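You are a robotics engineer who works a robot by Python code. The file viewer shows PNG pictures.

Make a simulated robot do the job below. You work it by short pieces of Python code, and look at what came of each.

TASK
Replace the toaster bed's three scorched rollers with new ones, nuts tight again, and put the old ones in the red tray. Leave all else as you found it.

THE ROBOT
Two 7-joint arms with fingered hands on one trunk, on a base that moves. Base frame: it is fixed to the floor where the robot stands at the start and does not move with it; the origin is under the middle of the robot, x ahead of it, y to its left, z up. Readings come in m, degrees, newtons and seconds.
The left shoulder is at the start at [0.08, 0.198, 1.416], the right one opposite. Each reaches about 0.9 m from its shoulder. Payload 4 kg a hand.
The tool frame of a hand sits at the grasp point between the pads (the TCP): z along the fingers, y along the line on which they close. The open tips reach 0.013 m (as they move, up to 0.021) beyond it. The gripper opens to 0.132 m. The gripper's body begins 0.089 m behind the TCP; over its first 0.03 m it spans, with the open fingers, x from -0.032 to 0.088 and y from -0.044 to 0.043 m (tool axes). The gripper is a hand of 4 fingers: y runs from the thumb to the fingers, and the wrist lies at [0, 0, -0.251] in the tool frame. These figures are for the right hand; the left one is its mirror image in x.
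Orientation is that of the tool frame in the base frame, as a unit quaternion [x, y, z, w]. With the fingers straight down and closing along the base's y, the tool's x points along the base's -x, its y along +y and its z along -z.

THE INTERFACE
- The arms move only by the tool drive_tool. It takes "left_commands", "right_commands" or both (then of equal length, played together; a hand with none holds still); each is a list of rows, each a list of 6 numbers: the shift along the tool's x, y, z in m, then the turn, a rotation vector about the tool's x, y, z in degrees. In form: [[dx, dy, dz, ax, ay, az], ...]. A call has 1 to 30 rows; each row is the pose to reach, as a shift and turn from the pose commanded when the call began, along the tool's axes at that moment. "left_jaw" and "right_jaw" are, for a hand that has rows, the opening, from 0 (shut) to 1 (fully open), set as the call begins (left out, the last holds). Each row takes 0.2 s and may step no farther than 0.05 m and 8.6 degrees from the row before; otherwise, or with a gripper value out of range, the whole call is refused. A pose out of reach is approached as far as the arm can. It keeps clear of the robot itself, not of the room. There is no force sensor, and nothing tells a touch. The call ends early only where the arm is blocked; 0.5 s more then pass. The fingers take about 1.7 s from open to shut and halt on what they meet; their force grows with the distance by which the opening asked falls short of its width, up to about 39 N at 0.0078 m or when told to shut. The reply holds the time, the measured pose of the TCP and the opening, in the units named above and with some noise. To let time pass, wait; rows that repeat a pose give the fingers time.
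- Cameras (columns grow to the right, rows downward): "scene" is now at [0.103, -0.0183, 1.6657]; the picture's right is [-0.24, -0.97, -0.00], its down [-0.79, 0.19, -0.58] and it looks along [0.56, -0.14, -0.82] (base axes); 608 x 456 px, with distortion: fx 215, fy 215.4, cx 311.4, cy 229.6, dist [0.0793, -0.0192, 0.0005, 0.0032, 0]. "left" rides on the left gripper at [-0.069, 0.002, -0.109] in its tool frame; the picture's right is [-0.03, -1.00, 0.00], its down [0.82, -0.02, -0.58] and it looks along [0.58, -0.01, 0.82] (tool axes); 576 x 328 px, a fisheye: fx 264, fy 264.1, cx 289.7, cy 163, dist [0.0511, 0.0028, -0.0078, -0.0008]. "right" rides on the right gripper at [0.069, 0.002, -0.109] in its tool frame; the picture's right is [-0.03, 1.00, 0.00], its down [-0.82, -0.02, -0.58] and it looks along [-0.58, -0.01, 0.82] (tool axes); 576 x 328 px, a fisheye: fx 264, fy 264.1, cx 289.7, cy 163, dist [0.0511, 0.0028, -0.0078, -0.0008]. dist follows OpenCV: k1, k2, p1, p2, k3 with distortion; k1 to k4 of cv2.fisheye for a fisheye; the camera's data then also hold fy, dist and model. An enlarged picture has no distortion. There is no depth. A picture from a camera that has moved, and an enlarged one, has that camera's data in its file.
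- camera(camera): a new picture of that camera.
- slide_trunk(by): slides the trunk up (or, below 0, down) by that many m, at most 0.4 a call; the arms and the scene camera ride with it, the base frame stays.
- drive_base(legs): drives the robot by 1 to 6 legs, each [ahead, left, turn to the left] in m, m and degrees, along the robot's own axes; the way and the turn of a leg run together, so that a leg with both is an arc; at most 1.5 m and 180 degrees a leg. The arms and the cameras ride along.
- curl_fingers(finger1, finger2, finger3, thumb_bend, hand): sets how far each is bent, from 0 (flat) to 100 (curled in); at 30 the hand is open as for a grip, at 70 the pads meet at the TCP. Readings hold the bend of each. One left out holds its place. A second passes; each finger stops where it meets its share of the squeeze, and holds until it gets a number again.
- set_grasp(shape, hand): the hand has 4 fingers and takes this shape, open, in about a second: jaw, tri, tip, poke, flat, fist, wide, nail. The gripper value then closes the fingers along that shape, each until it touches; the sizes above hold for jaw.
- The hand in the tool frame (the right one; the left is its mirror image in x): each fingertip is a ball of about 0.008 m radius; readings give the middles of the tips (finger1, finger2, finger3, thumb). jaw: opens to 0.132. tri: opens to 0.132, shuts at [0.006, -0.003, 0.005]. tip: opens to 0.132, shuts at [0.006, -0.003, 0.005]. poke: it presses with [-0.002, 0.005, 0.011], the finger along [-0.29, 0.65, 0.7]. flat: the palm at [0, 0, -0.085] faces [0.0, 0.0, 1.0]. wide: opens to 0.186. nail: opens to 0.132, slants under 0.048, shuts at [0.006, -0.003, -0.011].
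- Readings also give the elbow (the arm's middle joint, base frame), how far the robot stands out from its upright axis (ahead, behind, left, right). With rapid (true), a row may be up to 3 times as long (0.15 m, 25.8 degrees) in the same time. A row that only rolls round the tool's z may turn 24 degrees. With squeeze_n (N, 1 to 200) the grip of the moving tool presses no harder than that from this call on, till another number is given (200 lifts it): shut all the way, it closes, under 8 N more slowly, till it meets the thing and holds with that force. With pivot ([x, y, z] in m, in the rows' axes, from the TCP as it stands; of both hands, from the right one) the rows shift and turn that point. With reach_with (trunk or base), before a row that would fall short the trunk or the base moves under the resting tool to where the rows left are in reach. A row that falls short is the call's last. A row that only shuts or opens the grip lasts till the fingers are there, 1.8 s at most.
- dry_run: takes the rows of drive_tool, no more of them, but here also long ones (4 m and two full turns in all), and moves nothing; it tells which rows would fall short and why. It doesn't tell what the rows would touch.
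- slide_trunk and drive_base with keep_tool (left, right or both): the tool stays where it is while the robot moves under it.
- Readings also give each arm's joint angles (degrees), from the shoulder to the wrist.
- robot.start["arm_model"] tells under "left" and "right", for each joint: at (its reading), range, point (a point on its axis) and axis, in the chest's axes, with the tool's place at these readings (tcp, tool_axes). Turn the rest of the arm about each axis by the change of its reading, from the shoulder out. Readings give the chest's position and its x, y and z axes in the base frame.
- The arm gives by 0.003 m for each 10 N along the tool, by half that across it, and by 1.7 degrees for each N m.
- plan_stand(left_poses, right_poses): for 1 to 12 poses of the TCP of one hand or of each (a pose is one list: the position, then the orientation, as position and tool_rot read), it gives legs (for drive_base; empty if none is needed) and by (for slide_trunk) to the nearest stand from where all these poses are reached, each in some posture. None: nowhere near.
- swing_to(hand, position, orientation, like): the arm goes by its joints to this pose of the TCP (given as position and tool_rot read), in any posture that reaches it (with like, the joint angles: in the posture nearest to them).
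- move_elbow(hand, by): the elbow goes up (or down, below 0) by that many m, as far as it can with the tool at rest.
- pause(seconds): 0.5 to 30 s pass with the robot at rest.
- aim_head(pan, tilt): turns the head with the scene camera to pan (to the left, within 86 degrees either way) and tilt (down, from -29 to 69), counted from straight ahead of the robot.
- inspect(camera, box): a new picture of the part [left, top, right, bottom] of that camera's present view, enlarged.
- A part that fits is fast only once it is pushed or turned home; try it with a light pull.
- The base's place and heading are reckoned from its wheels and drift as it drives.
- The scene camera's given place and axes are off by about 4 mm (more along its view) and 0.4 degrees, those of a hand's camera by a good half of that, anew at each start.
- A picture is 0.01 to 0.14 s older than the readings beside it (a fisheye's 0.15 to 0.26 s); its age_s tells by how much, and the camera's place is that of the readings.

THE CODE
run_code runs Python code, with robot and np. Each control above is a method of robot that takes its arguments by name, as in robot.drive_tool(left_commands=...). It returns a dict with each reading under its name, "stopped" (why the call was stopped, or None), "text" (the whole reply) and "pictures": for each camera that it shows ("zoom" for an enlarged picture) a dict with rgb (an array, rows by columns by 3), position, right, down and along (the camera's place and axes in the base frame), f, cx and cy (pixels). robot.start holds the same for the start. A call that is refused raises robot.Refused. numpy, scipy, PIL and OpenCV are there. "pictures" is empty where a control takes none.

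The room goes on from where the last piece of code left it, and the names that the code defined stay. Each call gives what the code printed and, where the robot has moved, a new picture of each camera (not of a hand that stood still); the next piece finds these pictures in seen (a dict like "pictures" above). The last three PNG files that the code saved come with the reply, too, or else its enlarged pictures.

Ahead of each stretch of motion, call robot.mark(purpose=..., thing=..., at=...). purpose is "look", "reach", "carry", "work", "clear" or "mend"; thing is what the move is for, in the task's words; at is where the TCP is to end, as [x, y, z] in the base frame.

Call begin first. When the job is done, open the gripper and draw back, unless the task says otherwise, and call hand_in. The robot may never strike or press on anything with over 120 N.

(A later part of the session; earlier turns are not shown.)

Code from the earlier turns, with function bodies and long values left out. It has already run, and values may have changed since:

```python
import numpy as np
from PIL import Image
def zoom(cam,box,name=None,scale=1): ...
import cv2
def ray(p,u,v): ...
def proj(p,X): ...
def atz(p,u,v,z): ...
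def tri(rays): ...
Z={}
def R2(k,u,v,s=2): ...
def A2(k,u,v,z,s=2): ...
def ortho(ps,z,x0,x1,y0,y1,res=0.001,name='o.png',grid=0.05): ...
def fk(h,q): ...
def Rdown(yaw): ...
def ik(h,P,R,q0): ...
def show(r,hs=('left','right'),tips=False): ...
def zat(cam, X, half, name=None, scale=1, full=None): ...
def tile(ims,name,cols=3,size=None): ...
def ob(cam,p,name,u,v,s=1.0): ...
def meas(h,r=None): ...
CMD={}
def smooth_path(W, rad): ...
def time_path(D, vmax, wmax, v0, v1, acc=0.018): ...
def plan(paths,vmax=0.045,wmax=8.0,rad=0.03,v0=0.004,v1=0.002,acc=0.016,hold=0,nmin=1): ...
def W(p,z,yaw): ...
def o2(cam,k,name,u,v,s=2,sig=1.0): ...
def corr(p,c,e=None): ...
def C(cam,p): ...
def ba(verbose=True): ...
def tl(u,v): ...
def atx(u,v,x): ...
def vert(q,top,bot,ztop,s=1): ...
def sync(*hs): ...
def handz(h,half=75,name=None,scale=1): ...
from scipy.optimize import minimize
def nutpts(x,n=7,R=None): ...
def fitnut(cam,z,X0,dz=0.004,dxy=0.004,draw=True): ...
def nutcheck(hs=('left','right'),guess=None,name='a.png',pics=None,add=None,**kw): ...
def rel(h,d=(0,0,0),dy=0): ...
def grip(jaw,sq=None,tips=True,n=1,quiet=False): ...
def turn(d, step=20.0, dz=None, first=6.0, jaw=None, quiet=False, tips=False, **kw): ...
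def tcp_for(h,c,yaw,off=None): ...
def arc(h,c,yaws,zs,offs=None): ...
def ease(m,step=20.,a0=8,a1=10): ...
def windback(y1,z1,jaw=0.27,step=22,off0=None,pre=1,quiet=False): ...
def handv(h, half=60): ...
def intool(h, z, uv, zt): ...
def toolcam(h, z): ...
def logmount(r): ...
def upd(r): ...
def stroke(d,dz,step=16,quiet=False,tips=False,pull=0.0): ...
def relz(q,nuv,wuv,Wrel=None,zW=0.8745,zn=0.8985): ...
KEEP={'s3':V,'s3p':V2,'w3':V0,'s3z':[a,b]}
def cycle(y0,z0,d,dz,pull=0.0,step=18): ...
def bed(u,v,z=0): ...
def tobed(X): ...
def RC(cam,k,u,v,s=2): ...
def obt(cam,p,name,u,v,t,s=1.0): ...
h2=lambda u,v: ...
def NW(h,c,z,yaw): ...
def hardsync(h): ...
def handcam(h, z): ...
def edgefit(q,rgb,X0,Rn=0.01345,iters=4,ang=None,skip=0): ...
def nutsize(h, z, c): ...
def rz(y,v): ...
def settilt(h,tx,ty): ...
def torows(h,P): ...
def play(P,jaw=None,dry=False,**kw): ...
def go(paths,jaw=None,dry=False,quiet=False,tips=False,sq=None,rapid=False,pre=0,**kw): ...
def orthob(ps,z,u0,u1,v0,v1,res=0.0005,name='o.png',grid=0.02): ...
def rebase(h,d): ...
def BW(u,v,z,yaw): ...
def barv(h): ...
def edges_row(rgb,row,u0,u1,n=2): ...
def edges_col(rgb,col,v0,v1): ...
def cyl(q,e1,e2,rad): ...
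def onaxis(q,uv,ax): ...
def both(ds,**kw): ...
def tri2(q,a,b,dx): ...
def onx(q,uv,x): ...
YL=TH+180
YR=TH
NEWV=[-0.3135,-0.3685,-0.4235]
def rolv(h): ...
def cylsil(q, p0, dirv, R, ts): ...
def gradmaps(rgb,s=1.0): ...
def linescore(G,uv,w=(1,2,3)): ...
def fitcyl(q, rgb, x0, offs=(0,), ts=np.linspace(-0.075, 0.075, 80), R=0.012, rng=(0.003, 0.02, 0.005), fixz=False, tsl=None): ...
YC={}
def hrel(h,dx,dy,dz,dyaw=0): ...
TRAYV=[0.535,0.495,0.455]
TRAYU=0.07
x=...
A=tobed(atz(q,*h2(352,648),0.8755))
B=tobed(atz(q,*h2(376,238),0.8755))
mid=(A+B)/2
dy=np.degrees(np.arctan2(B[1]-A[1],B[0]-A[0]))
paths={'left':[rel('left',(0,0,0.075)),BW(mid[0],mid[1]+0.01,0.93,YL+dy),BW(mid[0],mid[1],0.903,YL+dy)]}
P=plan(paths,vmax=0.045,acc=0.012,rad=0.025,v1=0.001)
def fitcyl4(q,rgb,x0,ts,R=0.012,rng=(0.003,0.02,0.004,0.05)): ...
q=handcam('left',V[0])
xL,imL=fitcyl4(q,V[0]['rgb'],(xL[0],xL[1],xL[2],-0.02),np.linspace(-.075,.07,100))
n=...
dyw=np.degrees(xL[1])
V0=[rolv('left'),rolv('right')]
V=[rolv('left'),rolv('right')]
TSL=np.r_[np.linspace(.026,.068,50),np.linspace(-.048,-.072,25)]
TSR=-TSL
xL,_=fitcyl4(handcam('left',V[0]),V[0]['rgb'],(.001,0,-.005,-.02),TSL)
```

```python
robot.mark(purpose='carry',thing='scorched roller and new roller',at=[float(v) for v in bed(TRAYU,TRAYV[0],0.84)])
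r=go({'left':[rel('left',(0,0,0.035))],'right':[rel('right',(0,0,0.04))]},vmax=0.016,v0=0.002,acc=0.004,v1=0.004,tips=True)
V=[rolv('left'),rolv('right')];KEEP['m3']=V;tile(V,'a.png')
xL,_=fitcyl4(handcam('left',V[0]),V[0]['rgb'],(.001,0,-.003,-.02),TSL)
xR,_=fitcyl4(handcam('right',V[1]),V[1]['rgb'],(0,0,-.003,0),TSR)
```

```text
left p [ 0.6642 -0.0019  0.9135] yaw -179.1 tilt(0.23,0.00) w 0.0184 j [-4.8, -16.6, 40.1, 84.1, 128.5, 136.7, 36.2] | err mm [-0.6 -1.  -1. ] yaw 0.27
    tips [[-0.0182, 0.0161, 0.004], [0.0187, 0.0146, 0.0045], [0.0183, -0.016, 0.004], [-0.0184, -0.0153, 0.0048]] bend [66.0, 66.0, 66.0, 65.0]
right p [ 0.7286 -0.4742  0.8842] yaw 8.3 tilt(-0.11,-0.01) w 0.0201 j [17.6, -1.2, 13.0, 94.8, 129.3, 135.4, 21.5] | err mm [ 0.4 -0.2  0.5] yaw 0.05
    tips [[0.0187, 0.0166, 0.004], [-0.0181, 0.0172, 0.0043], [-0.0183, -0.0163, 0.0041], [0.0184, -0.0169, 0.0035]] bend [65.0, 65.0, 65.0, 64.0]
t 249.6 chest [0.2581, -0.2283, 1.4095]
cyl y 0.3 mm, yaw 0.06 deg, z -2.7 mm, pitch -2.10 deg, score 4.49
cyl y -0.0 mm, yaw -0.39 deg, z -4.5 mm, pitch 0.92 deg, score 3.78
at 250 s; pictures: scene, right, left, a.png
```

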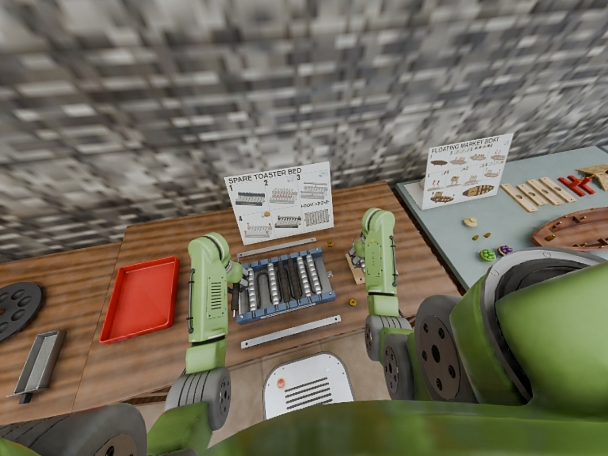

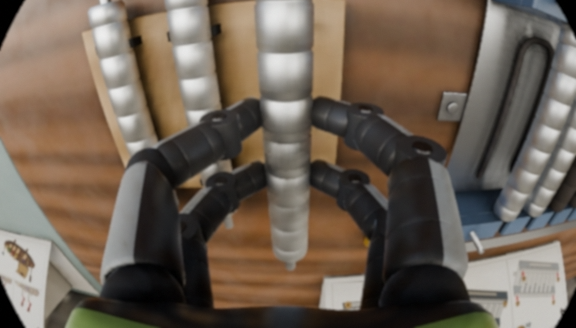

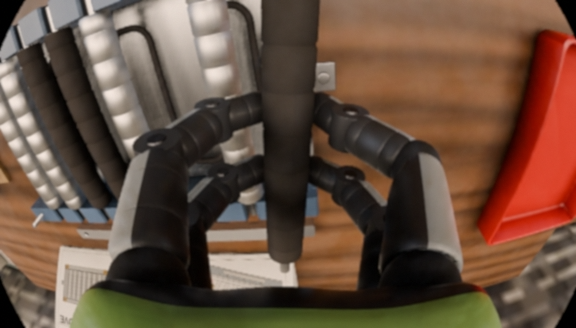

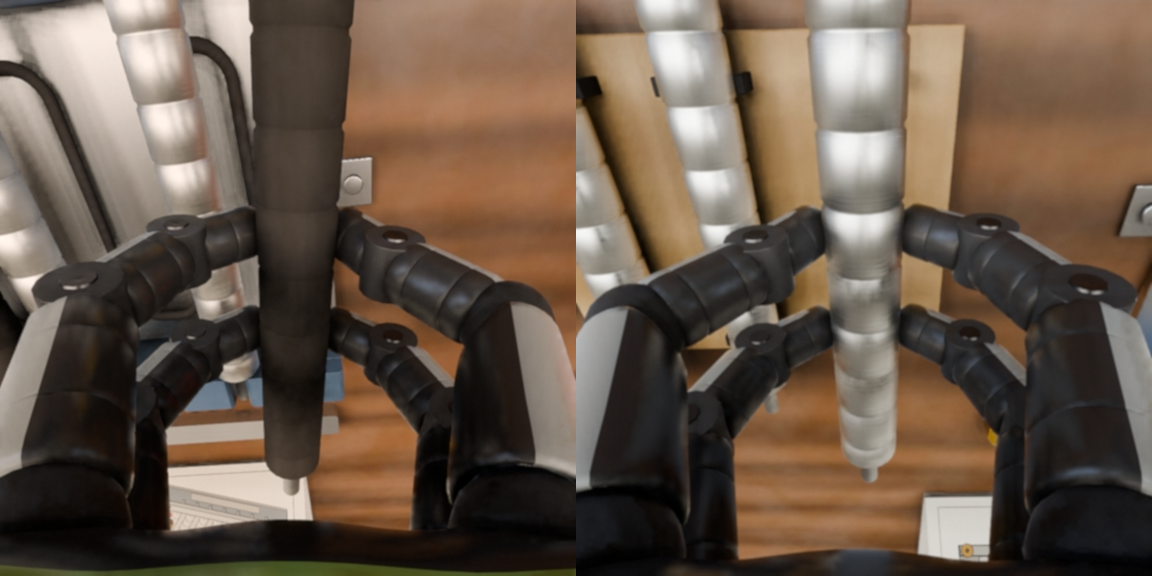

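```python
paths={'left':[rel('left',(0,0,0.010)),BW(TRAYU,TRAYV[0],0.915,YL),BW(TRAYU,TRAYV[0],0.841,YL)],
       'right':[rel('right',(0,0,0.04)),BW(0,0.08,0.925,YR+.3),BW(0,0.08,0.889,YR+.3)]}
kw=dict(vmax=0.035,acc=0.007,rad=0.025,v1=0.001)
rr=go(paths,dry=True,**kw)
r=go(paths,tips=True,**kw)
V=[rolv('left'),rolv('right')];KEEP['m4']=V;tile(V,'a.png')
xL,_=fitcyl4(handcam('left',V[0]),V[0]['rgb'],(.001,0,-.003,-.02),TSL)
xR,_=fitcyl4(handcam('right',V[1]),V[1]['rgb'],(0,0,-.004,0),TSR)
```

```text
18 rows: every row is in reach
left fingertips at the last pose, as now bent (base frame): [[0.66, 0.359, 0.837], [0.695, 0.366, 0.837], [0.691, 0.396, 0.837], [0.654, 0.391, 0.836]]
right fingertips at the last pose, as now bent (base frame): [[0.652, -0.068, 0.886], [0.688, -0.062, 0.885], [0.693, -0.095, 0.885], [0.656, -0.1, 0.885]]
left p [0.676  0.3776 0.8401] yaw -171.7 tilt(0.35,-0.09) w 0.0184 j [39.4, 36.5, 7.8, 36.6, 151.0, 96.6, 21.4] | err mm [-0.2 -0.7 -0.9] yaw 0.05
    tips [[-0.0175, 0.015, 0.0039], [0.0187, 0.0146, 0.0045], [0.0179, -0.0145, 0.0044], [-0.0196, -0.0156, 0.0037]] bend [66.0, 67.0, 66.0, 65.0]
right p [ 0.6726 -0.0813  0.8888] yaw 8.3 tilt(-0.11,-0.01) w 0.0201 j [-38.9, 17.8, 3.0, 82.8, 132.8, 130.2, 81.6] | err mm [ 0.7  0.7 -0.2] yaw -0.25
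    tips [[0.0187, 0.0166, 0.004], [-0.0181, 0.0172, 0.0043], [-0.0183, -0.0163, 0.0041], [0.0184, -0.0169, 0.0035]] bend [65.0, 65.0, 65.0, 64.0]
t 254.4 chest [0.2597, -0.2256, 1.4093]
cyl y 0.4 mm, yaw 0.45 deg, z -1.5 mm, pitch -1.39 deg, score 5.68
cyl y -0.1 mm, yaw -0.37 deg, z -3.4 mm, pitch 0.09 deg, score 4.46
at 254 s; pictures: scene, right, left, a.png
```

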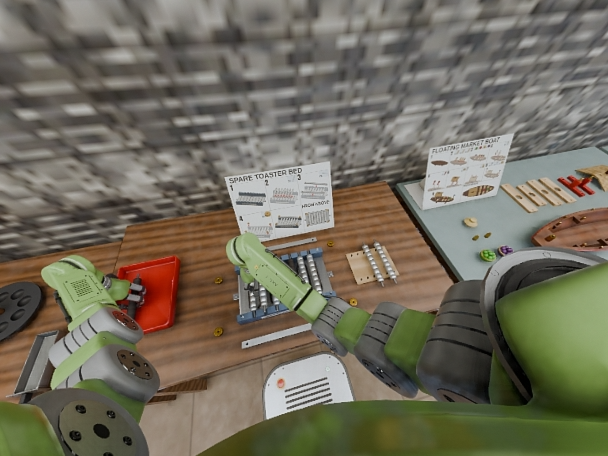

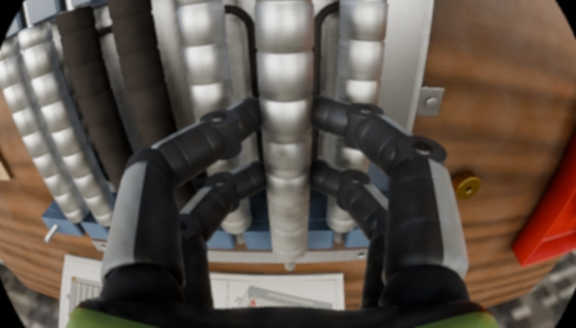

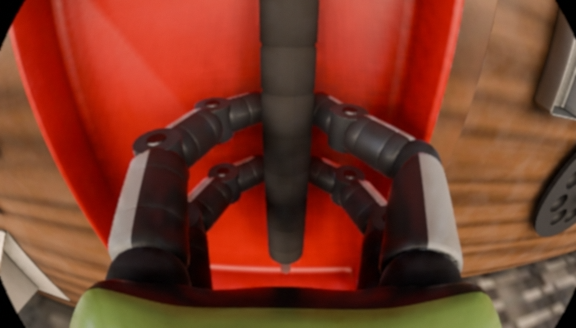

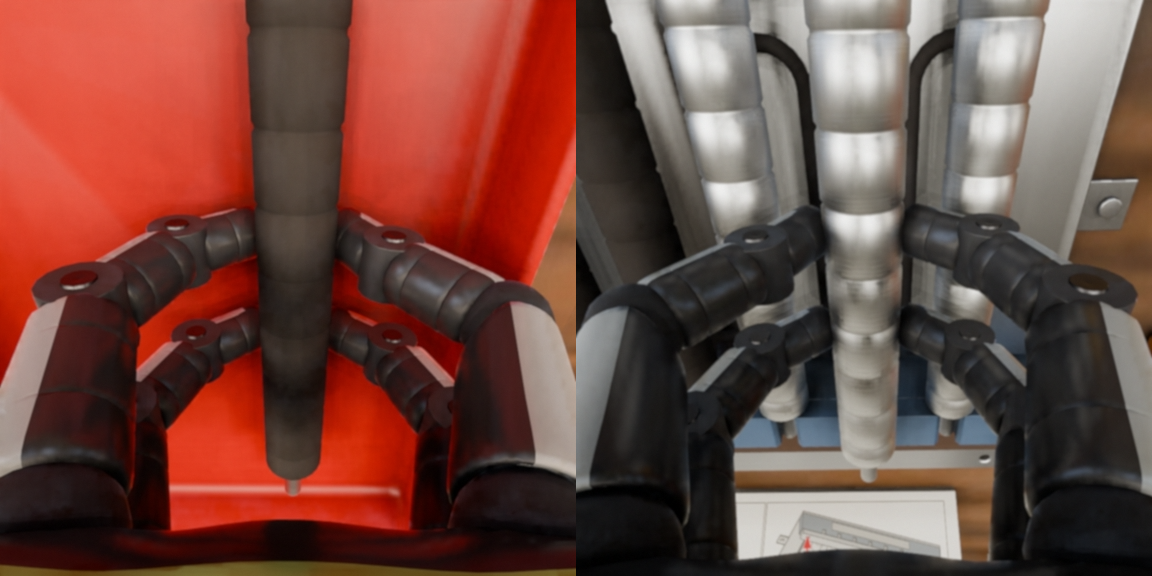

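```python
def nbfit(h,z,offs,z0=-.03,y0=0):
    sg=1 if h=='left' else -1
    ts=sg*np.r_[np.linspace(.016,.068,50),np.linspace(-.063,-.077,14)]
    return fitcyl(handcam(h,z),z['rgb'],(y0,0,z0),offs=offs,tsl=[ts]*len(offs),rng=(.003,.02,.004))
xN,im=nbfit('right',V[1],(.04,-.04))
near=zoom('right',[188,0,388,40]);far=zoom('right',[228,195,348,285]);KEEP['m4n']=(near,far)
q=handcam('right',V[1])
print('held',[round(atz(q,u,v,xR[2]+.0115)[0]*1000,1) for u,v in [(283,30),(285,132),(287,213),(289,279)]])
print('nb',[round(atz(q,u,v,xN[2]+.0115)[0]*1000,1) for u,v in [(128,26),(142,111),(158,181)]],[round(atz(q,u,v,xN[2]+.0115)[0]*1000,1) for u,v in [(428,17),(421,105),(411,176)]])
tile([near,far,cv2.resize(im,None,fx=.5,fy=.5)],'a.png')
```

```text
cyl y -1.2 mm, yaw 0.05 deg, z -26.9 mm, score 3.04
held [np.float64(-68.0), np.float64(-48.4), np.float64(-28.6), np.float64(-8.6)]
nb [np.float64(-69.5), np.float64(-50.0), np.float64(-30.4)] [np.float64(-69.7), np.float64(-49.8), np.float64(-30.2)]
at 254 s; pictures: a.png
```

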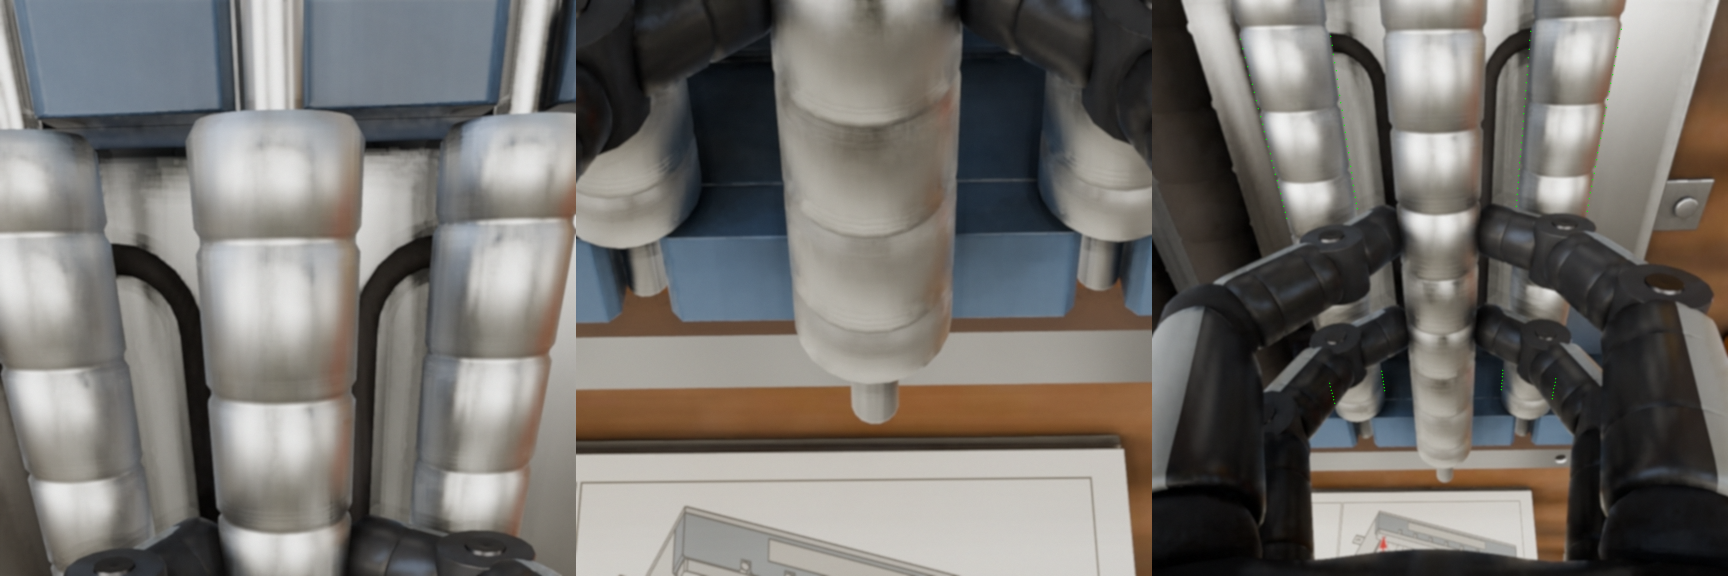

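```python
qn=handcam('right',near);qf=handcam('right',far)
for zw in(-.0195,-.021):
    a=atz(qn,45,108,zw);b=atz(qn,490,100,zw);c=atz(qf,96,310,zw);d=atz(qf,499,305,zw)
    print(zw,'near span',np.linalg.norm(a-b)*1000,'mid',(a+b)*500,'far span',np.linalg.norm(c-d)*1000,'mid',(c+d)*500,'far wall inner edge',atz(qf,150,236,zw)*1000,'near wall inner edge',atz(qn,400,104,zw)*1000)
print('pin near',atz(qn,272.5,60,-.0035)*1000,'body end',atz(qn,274,111,-.0035+.010)*1000,'pin far',atz(qf,299,405,-.0035)*1000)
```

```text
-0.0195 near span 66.59076396480548 mid [-84.4304  -0.8295 -19.5   ] far span 70.11514083350743 mid [102.839   -0.8674 -19.5   ] far wall inner edge [ 83.6168 -24.7109 -19.5   ] near wall inner edge [-83.9969  19.0683 -19.5   ]
-0.021 near span 67.36664232718364 mid [-84.6132  -0.8697 -21.    ] far span 70.93208326529225 mid [104.8382  -0.908  -21.    ] far wall inner edge [ 85.3921 -25.0293 -21.    ] near wall inner edge [-84.1746  19.2599 -21.    ]
pin near [-86.6623   0.4931  -3.5   ] body end [-80.6163   0.6816   6.5   ] pin far [106.9571  -0.6801  -3.5   ]
at 254 s; pictures: none, as the robot has not moved
```

```python
robot.mark(purpose='carry',thing='new roller',at=[float(v) for v in bed(0,0.08,0.8715)])
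dz=0.8715-CMD['right']['p'][2]
r=go({'left':[rel('left',(0,0,-0.003))],'right':[hrel('right',-.0008,-.0008,-0.005,.34),hrel('right',-.0008,-.0008,dz,.34)]},vmax=0.005,acc=0.002,rad=0.003,v0=0.002,v1=0.0006,tips=True)
V=[rolv('left'),rolv('right')];KEEP['m5']=V
near=zoom('right',[188,0,388,40]);far=zoom('right',[228,205,348,295]);tile([V[0],near,far],'a.png')
```

```text
left p [0.677  0.3773 0.8385] yaw -171.7 tilt(0.34,0.02) w 0.0183 j [39.3, 36.7, 7.4, 36.3, 151.2, 95.8, 21.9] | err mm [ 0.8 -1.   0.5] yaw 0.05
    tips [[-0.0175, 0.015, 0.0039], [0.0187, 0.0146, 0.0045], [0.0179, -0.0145, 0.0044], [-0.0196, -0.0156, 0.0037]] bend [66.0, 67.0, 66.0, 65.0]
right p [ 0.6717 -0.0821  0.8735] yaw 8.7 tilt(-0.14,0.33) w 0.0201 j [-38.7, 17.9, 1.4, 81.5, 136.2, 125.2, 84.1] | err mm [0.5 0.8 2. ] yaw -0.13
    tips [[0.0187, 0.0166, 0.004], [-0.0181, 0.0172, 0.0043], [-0.0183, -0.0163, 0.0041], [0.0184, -0.0169, 0.0035]] bend [65.0, 65.0, 65.0, 64.0]
t 255.9 chest [0.2595, -0.2257, 1.4094]
at 256 s; pictures: scene, right, a.png
```

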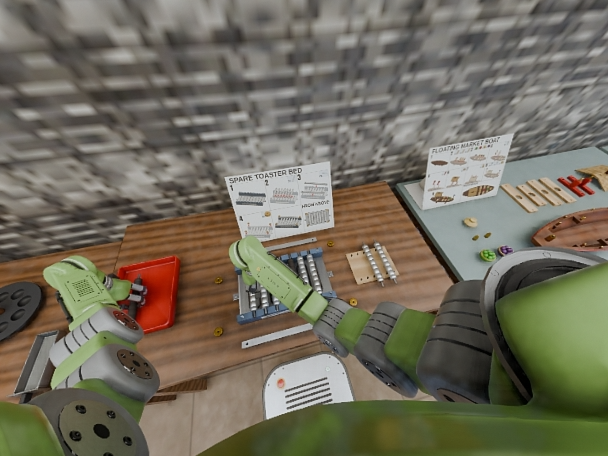

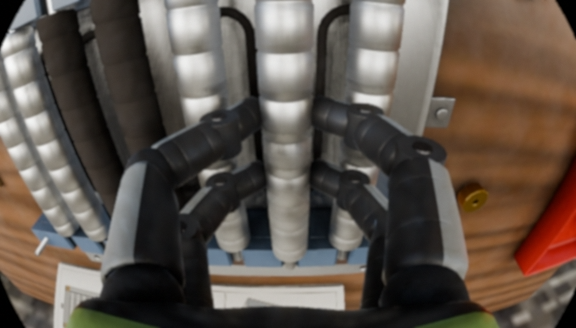

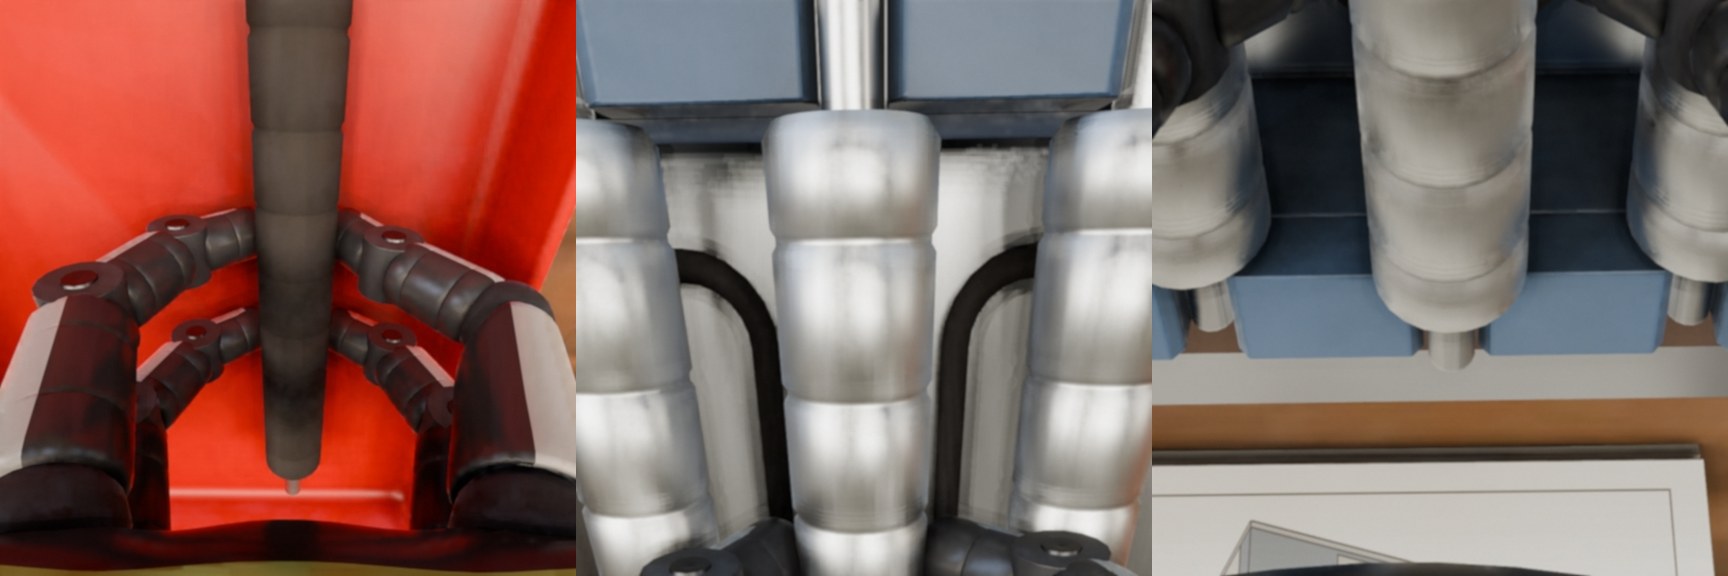

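```python
robot.mark(purpose='clear',thing='new roller',at=[float(v) for v in CMD['right']['p']])
r=grip({'left':0.22,'right':0.19},n=2)
V=[rolv('left'),rolv('right')];KEEP['m6']=V
near=zoom('right',[188,0,388,40]);far=zoom('right',[228,205,348,295]);tile([V[0],near,far],'a.png')
xR,_=fitcyl4(handcam('right',V[1]),V[1]['rgb'],(0,0,-.012,0),TSR,rng=(.002,.02,.008,.05))
```

```text
left p [0.6768 0.3777 0.8386] yaw -171.7 tilt(0.35,-0.09) w 0.0287 j [39.3, 37.1, 7.1, 36.0, 151.4, 95.6, 22.0] | err mm [ 0.6 -0.6  0.6] yaw 0.05
    tips [[-0.0179, 0.0204, 0.0046], [0.0176, 0.0201, 0.0044], [0.0174, -0.0208, 0.0044], [-0.0191, -0.02, 0.0041]] bend [63.0, 63.0, 62.0, 61.0]
right p [ 0.6719 -0.0824  0.874 ] yaw 8.7 tilt(-0.14,0.33) w 0.0250 j [-38.7, 17.9, 1.4, 81.5, 136.2, 125.2, 84.0] | err mm [0.7 0.5 2.5] yaw -0.13
    tips [[0.0191, 0.0184, 0.0035], [-0.0177, 0.0189, 0.0052], [-0.0176, -0.0183, 0.0044], [0.0184, -0.0183, 0.0041]] bend [63.0, 63.0, 64.0, 63.0]
t 257.4 chest [0.2583, -0.2249, 1.4088]
cyl y 0.4 mm, yaw -0.16 deg, z -3.2 mm, pitch 1.12 deg, score 4.65
at 257 s; pictures: scene, right, left, a.png
```

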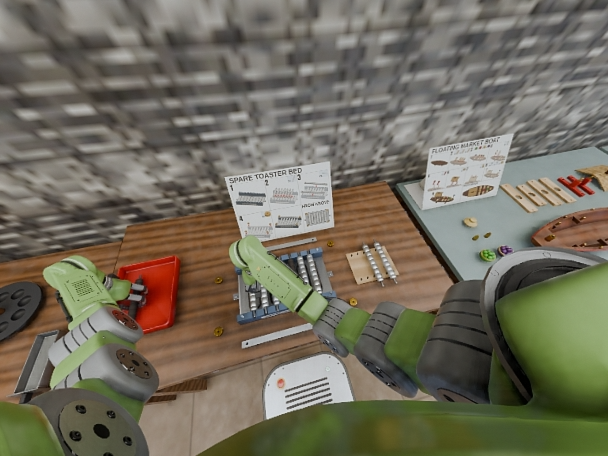

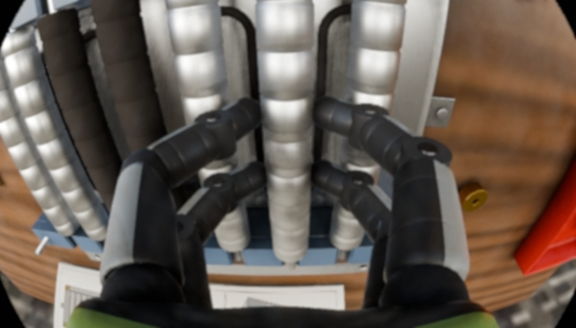

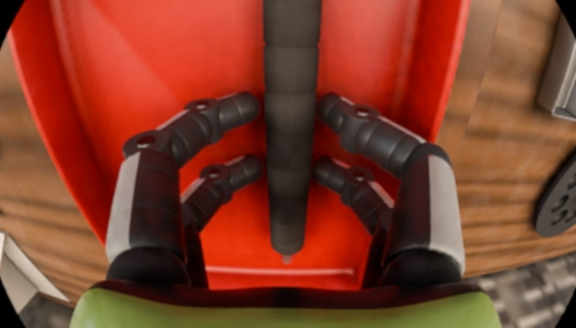

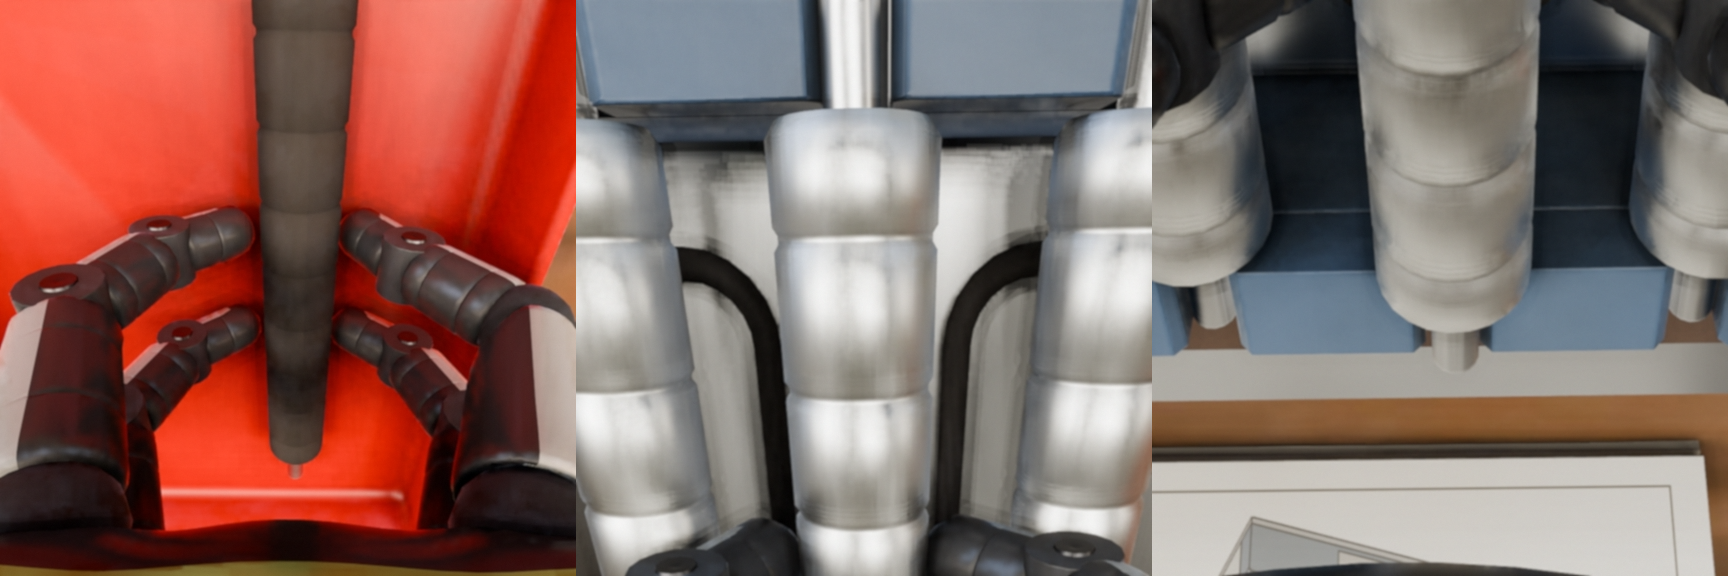

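```python
r=play({'right':np.array([rel('right',(0,0,0.0015)),rel('right',(0,0,0.003)),rel('right',(0,0,0.003))])},{'right':0.235},tips=True)
V=[None,rolv('right')];KEEP['m7']=V
near=zoom('right',[188,0,388,40]);far=zoom('right',[228,205,348,295]);tile([V[1],near,far],'a.png')
xR,_=fitcyl4(handcam('right',V[1]),V[1]['rgb'],(0,0,-.012,0),TSR,rng=(.002,.02,.008,.05))
```

```text
right p [ 0.6716 -0.0825  0.8761] yaw 8.7 tilt(-0.03,0.34) w 0.0313 j [-38.7, 17.7, 1.8, 81.9, 135.7, 126.1, 83.5] | err mm [0.4 0.4 1.6] yaw -0.13
    tips [[0.0182, 0.0226, 0.0042], [-0.0181, 0.0211, 0.0049], [-0.0179, -0.022, 0.0045], [0.0186, -0.0206, 0.0041]] bend [61.0, 61.0, 62.0, 61.0]
t 258.3 chest [0.2585, -0.225, 1.4089]
cyl y 0.8 mm, yaw -0.81 deg, z -9.2 mm, pitch -4.22 deg, score 4.47
at 258 s; pictures: scene, right, a.png
```

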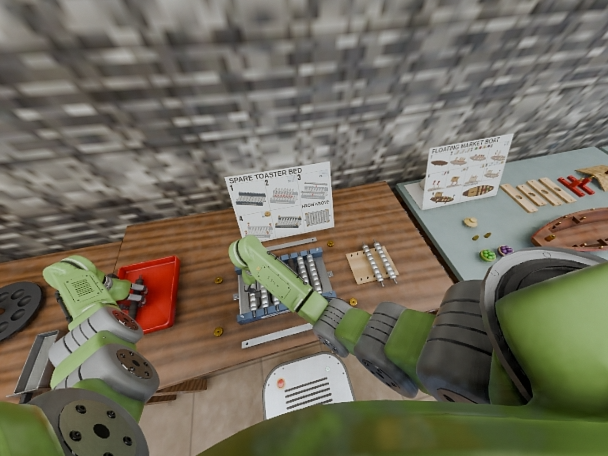

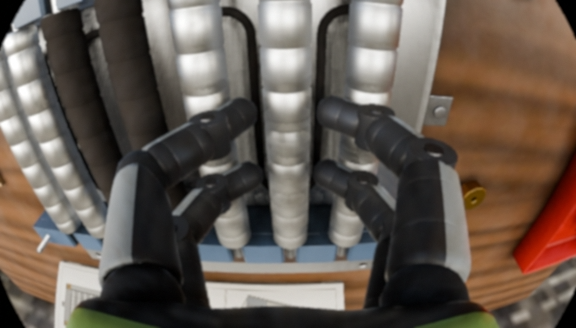

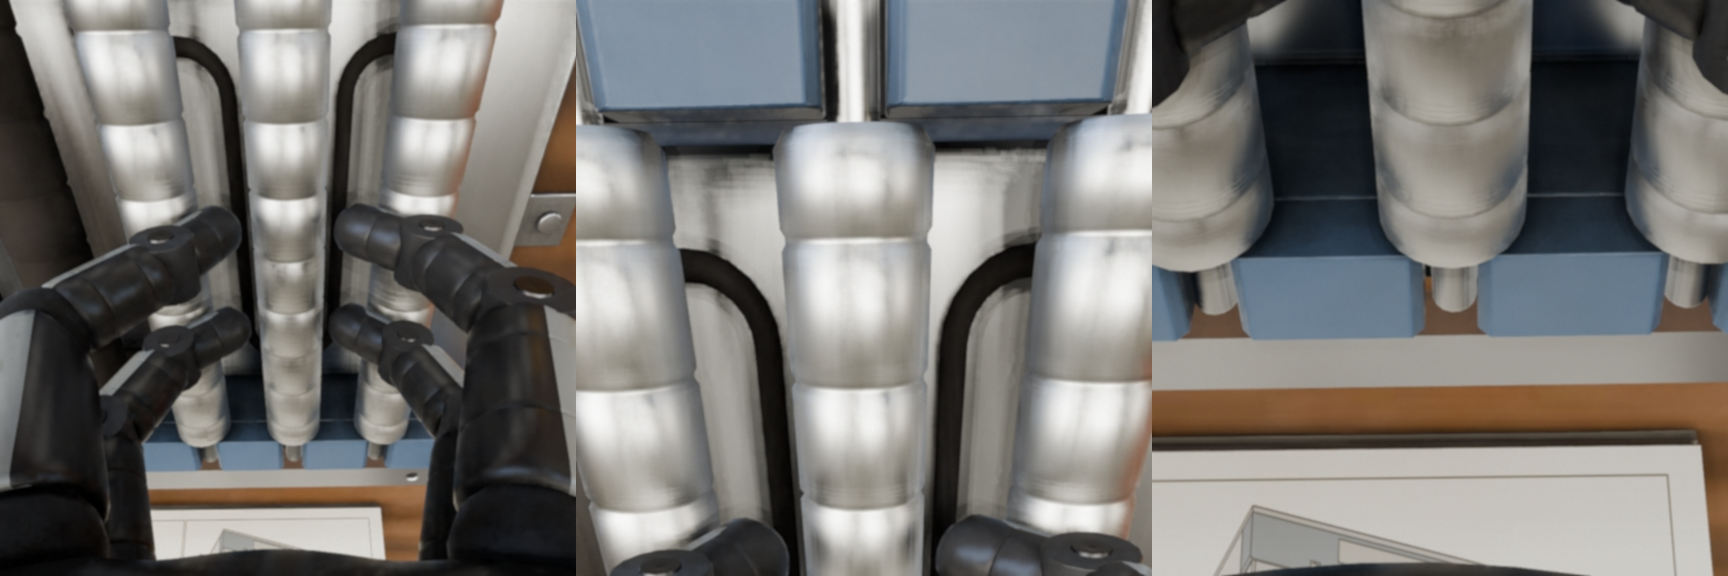

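```python
paths={'left':[rel('left',(0,0,0.075)),BW(0,0.02,0.925,YL),BW(0,0.0,0.890,YL)],
       'right':[rel('right',(0,0,0.045)),BW(0,NEWV[1]+0.01,0.92,YR),BW(0,NEWV[1]-0.001,0.872,YR)]}
kw=dict(vmax=0.045,acc=0.012,rad=0.025,v1=0.001)
rr=go(paths,dry=True,**kw)
robot.mark(purpose='reach',thing='scorched roller and new roller',at=[float(v) for v in bed(0,0,0.89)])
r=go(paths,**kw)
V=[rolv('left'),rolv('right')];KEEP['n0']=V
xL,imL=fitcyl(handcam('left',V[0]),V[0]['rgb'],(0.001,0,-.031),offs=(0,.04,-.04),tsl=[np.linspace(-.07,.068,70),np.linspace(.014,.068,40),np.linspace(.014,.068,40)])
xR,imR=fitcyl(handcam('right',V[1]),V[1]['rgb'],(0,0,-.034),offs=(0,-.055),tsl=[np.linspace(-.068,.07,70),np.linspace(-.068,-.014,40)])
tile([imL[:900,200:1000],imR[:900,:800]],'a.png')
zoom('scene',[90,245,200,355],'b.png');
```

```text
18 rows: every row is in reach
left fingertips at the last pose, as now bent (base frame): [[0.668, -0.184, 0.886], [0.704, -0.179, 0.886], [0.698, -0.139, 0.885], [0.662, -0.145, 0.886]]
right fingertips at the last pose, as now bent (base frame): [[0.715, -0.507, 0.868], [0.751, -0.503, 0.867], [0.757, -0.546, 0.868], [0.721, -0.55, 0.868]]
left p [ 0.6851 -0.1604  0.8916] yaw -171.6 tilt(0.33,0.14) w 0.0281 j [-28.5, -4.1, 29.8, 78.1, 132.8, 130.1, 71.6] | err mm [1.8 0.8 1.6] yaw 0.16
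right p [ 0.737  -0.5266  0.8733] yaw 8.3 tilt(-0.13,0.22) w 0.0309 j [25.2, 3.1, 10.7, 90.3, 132.2, 131.3, 16.7] | err mm [0.9 0.3 1.3] yaw 0.05
t 263.0 chest [0.2603, -0.2286, 1.408]
cyl y -1.2 mm, yaw 0.18 deg, z -32.0 mm, score 3.48
cyl y -0.7 mm, yaw -0.10 deg, z -35.7 mm, score 3.85
at 263 s; pictures: scene, right, left, a.png, b.png
```

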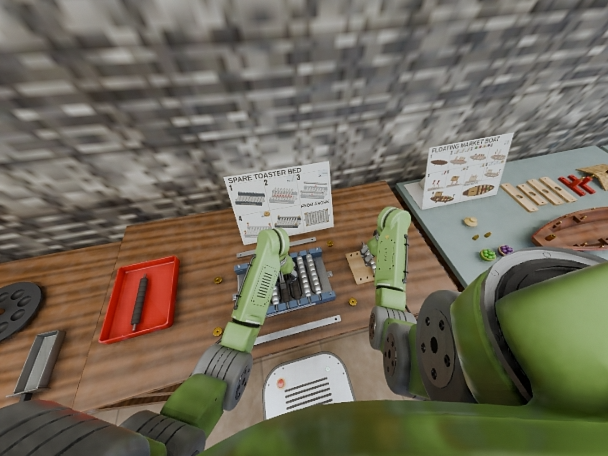

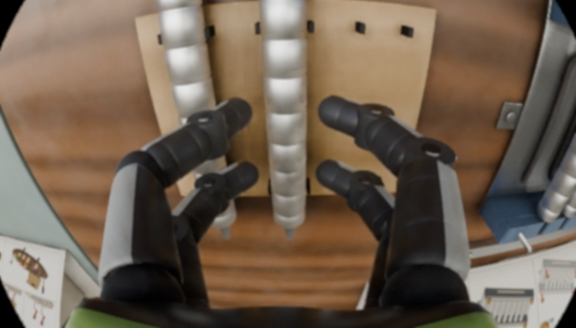

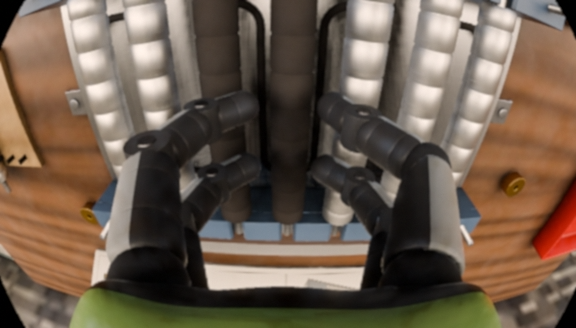

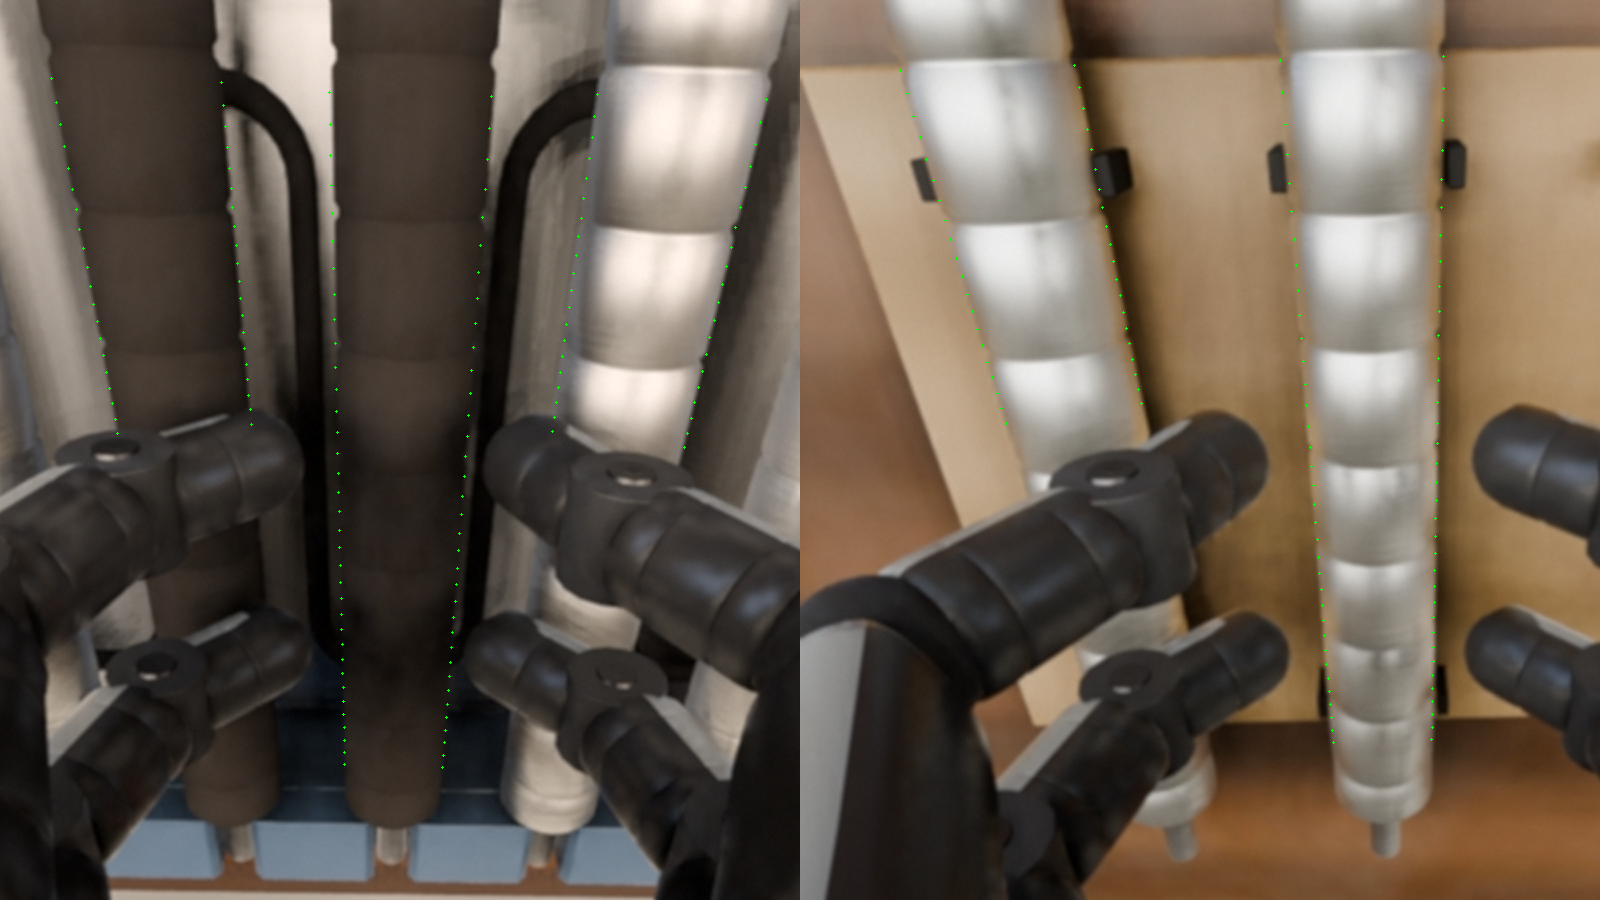

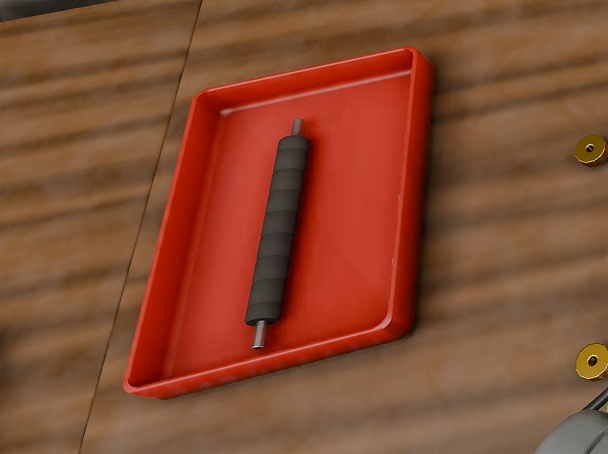

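```python
xR2=xR.copy();KEEP['n0R']=V[1]
r=go({'left':[hrel('left',.0005,xL[0]-YC['left'],-0.008),hrel('left',.0005,xL[0]-YC['left'],xL[2]+0.009)]},jaw={'left':0.168},vmax=0.008,acc=0.003,rad=0.004,v1=0.0008,tips=True)
r=grip({'left':0},sq=10)
z=rolv('left');KEEP['n1']=z
x1,im=fitcyl(handcam('left',z),z['rgb'],(0.001,0,-.013),tsl=[TSL],rng=(.002,.02,.004));tile([z],'a.png')
```

```text
left p [ 0.6842 -0.1594  0.8724] yaw -171.7 tilt(0.58,-0.07) w 0.0219 j [-28.4, -3.2, 26.9, 77.5, 135.9, 125.1, 74.6] | err mm [ 1.7 -0.2  5.4] yaw 0.05
    tips [[-0.0182, 0.0184, 0.005], [0.018, 0.0197, 0.0053], [0.0179, -0.0157, 0.0044], [-0.019, -0.0203, 0.0045]] bend [63.0, 63.0, 64.0, 63.0]
t 264.1 chest [0.2579, -0.2289, 1.4074]
left p [ 0.6838 -0.1606  0.8706] yaw -171.7 tilt(0.47,-0.08) w 0.0192 j [-28.4, -3.2, 26.8, 77.3, 135.9, 125.0, 74.7] | err mm [ 1.3 -1.4  3.6] yaw 0.05
    tips [[-0.018, 0.0168, 0.0052], [0.0178, 0.0167, 0.005], [0.0177, -0.0168, 0.004], [-0.0181, -0.0161, 0.0049]] bend [65.0, 65.0, 66.0, 65.0]
t 265.1 chest [0.2584, -0.2292, 1.4072]
cyl y 1.0 mm, yaw -0.10 deg, z -13.0 mm, score 3.42
at 265 s; pictures: scene, left, a.png
```

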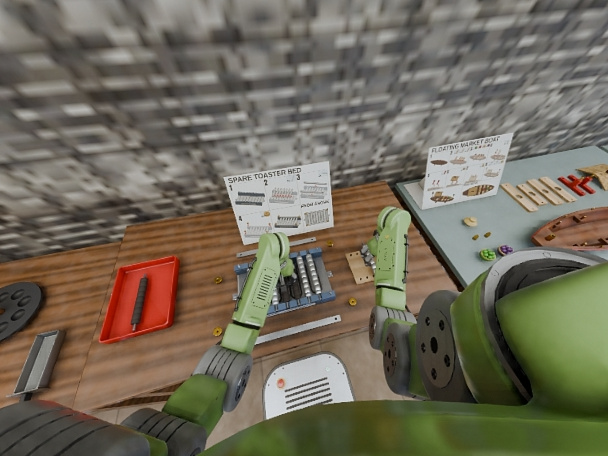

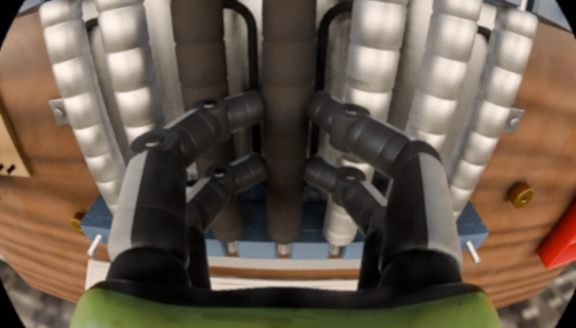

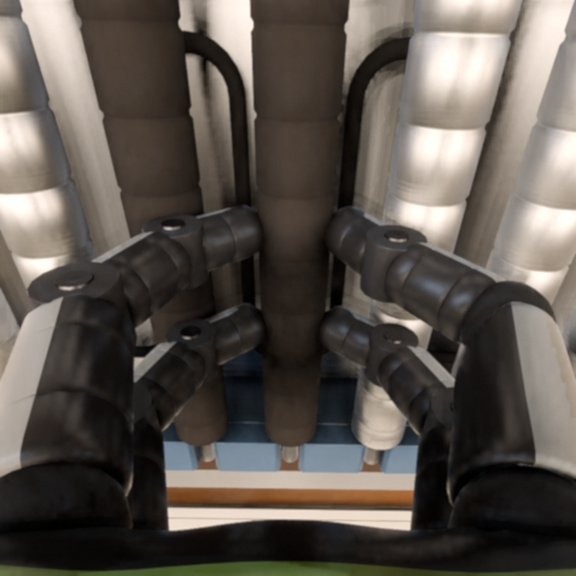

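```python
zs=[.003,.008,.014,.019,.0208,.0208,.0208,.0195,.0175,.0165];ys=[0,0,0,0,1.5,6,10.5,12,12,12]
robot.mark(purpose='carry',thing='scorched roller',at=[float(v) for v in rel('left',(0,0,.0165))[:3]])
r=play({'left':np.array([rel('left',(0,0,z_),y_) for z_,y_ in zip(zs,ys)])},tips=True)
z=rolv('left');KEEP['n2']=z
x1,im=fitcyl(handcam('left',z),z['rgb'],(0.001,0,-.013),tsl=[TSL],rng=(.002,.02,.004))
near=zoom('left',[185,0,385,40]);far=zoom('left',[225,195,345,285]);tile([z,near,far],'a.png')
```

```text
left p [ 0.6831 -0.1603  0.883 ] yaw -159.9 tilt(0.19,0.27) w 0.0188 j [-28.5, -3.3, 27.5, 79.0, 133.1, 129.3, 83.9] | err mm [ 0.6 -1.1 -0.5] yaw -0.06
    tips [[-0.018, 0.0168, 0.0052], [0.0178, 0.0167, 0.005], [0.0177, -0.0168, 0.004], [-0.0181, -0.0161, 0.0049]] bend [65.0, 65.0, 66.0, 65.0]
t 267.3 chest [0.2588, -0.2294, 1.4084]
cyl y 1.1 mm, yaw -0.06 deg, z -14.0 mm, score 4.10
at 267 s; pictures: scene, left, a.png
```

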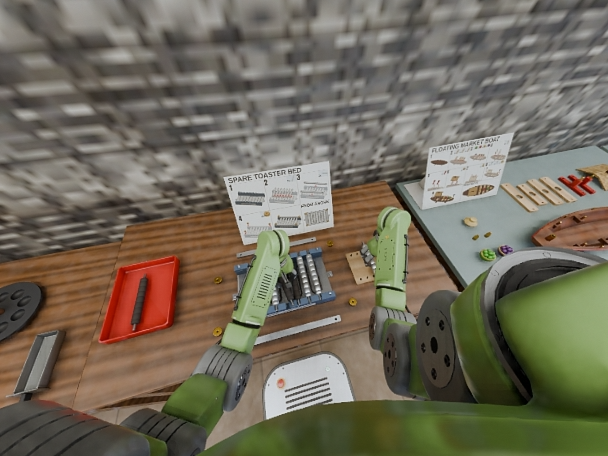

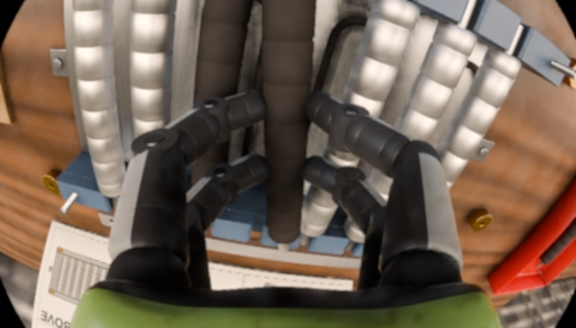

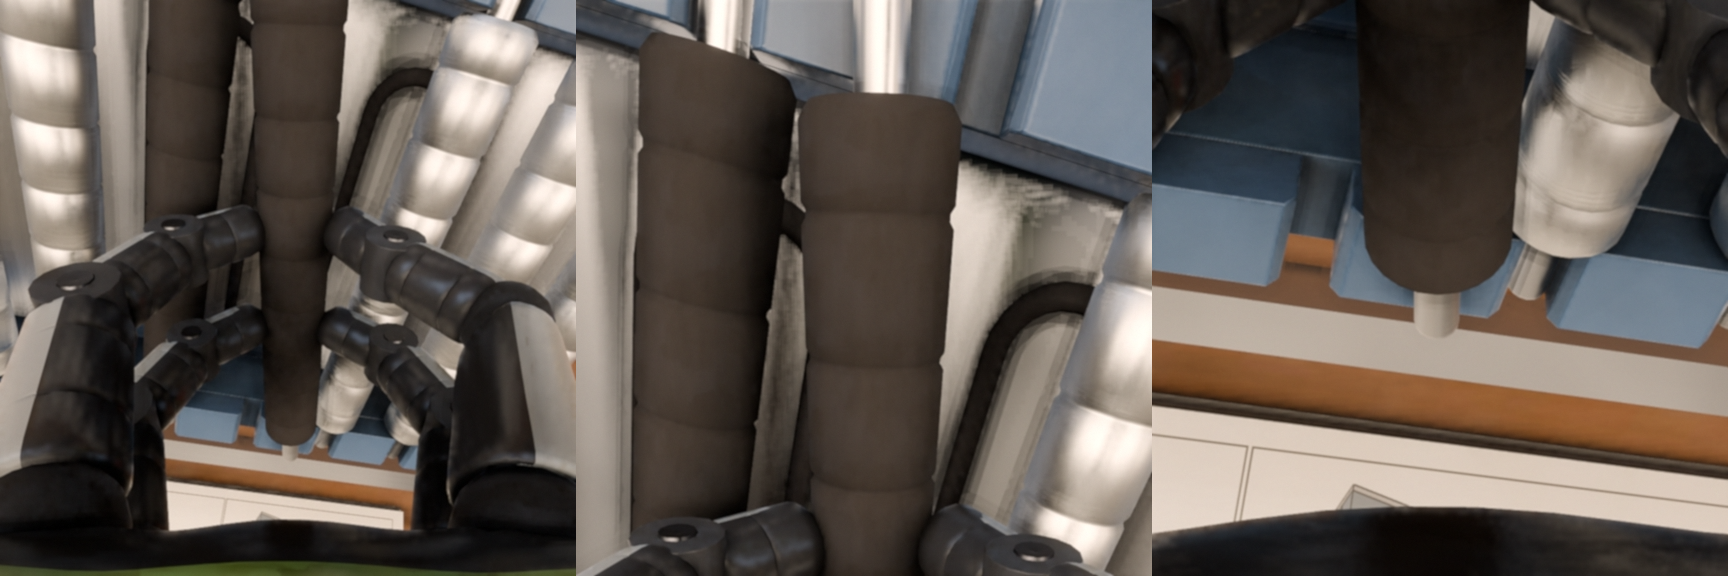

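```python
robot.mark(purpose='reach',thing='scorched roller',at=[float(v) for v in rel('left',(0,0,-.0095))[:3]])
r=play({'left':np.array([rel('left',(0,0,z_)) for z_ in(0,0,-.003,-.007,-.0098)])},{'left':0.212},tips=True)
z=rolv('left');KEEP['n3']=z
x1,im=fitcyl(handcam('left',z),z['rgb'],(0.001,0,-.005),tsl=[TSL],rng=(.003,.02,.004));tile([z],'a.png')
```

```text
left p [ 0.682  -0.1608  0.8757] yaw -160.0 tilt(0.21,0.15) w 0.0269 j [-28.5, -2.9, 26.2, 78.6, 134.6, 127.1, 85.3] | err mm [-0.5 -1.6  2. ] yaw -0.17
    tips [[-0.0172, 0.0194, 0.0055], [0.0185, 0.0225, 0.0047], [0.0172, -0.0183, 0.0042], [-0.0198, -0.0208, 0.0047]] bend [63.0, 62.0, 64.0, 62.0]
t 269.6 chest [0.2578, -0.2297, 1.407]
cyl y 1.7 mm, yaw -0.17 deg, z -5.4 mm, score 3.85
at 270 s; pictures: scene, left, a.png
```

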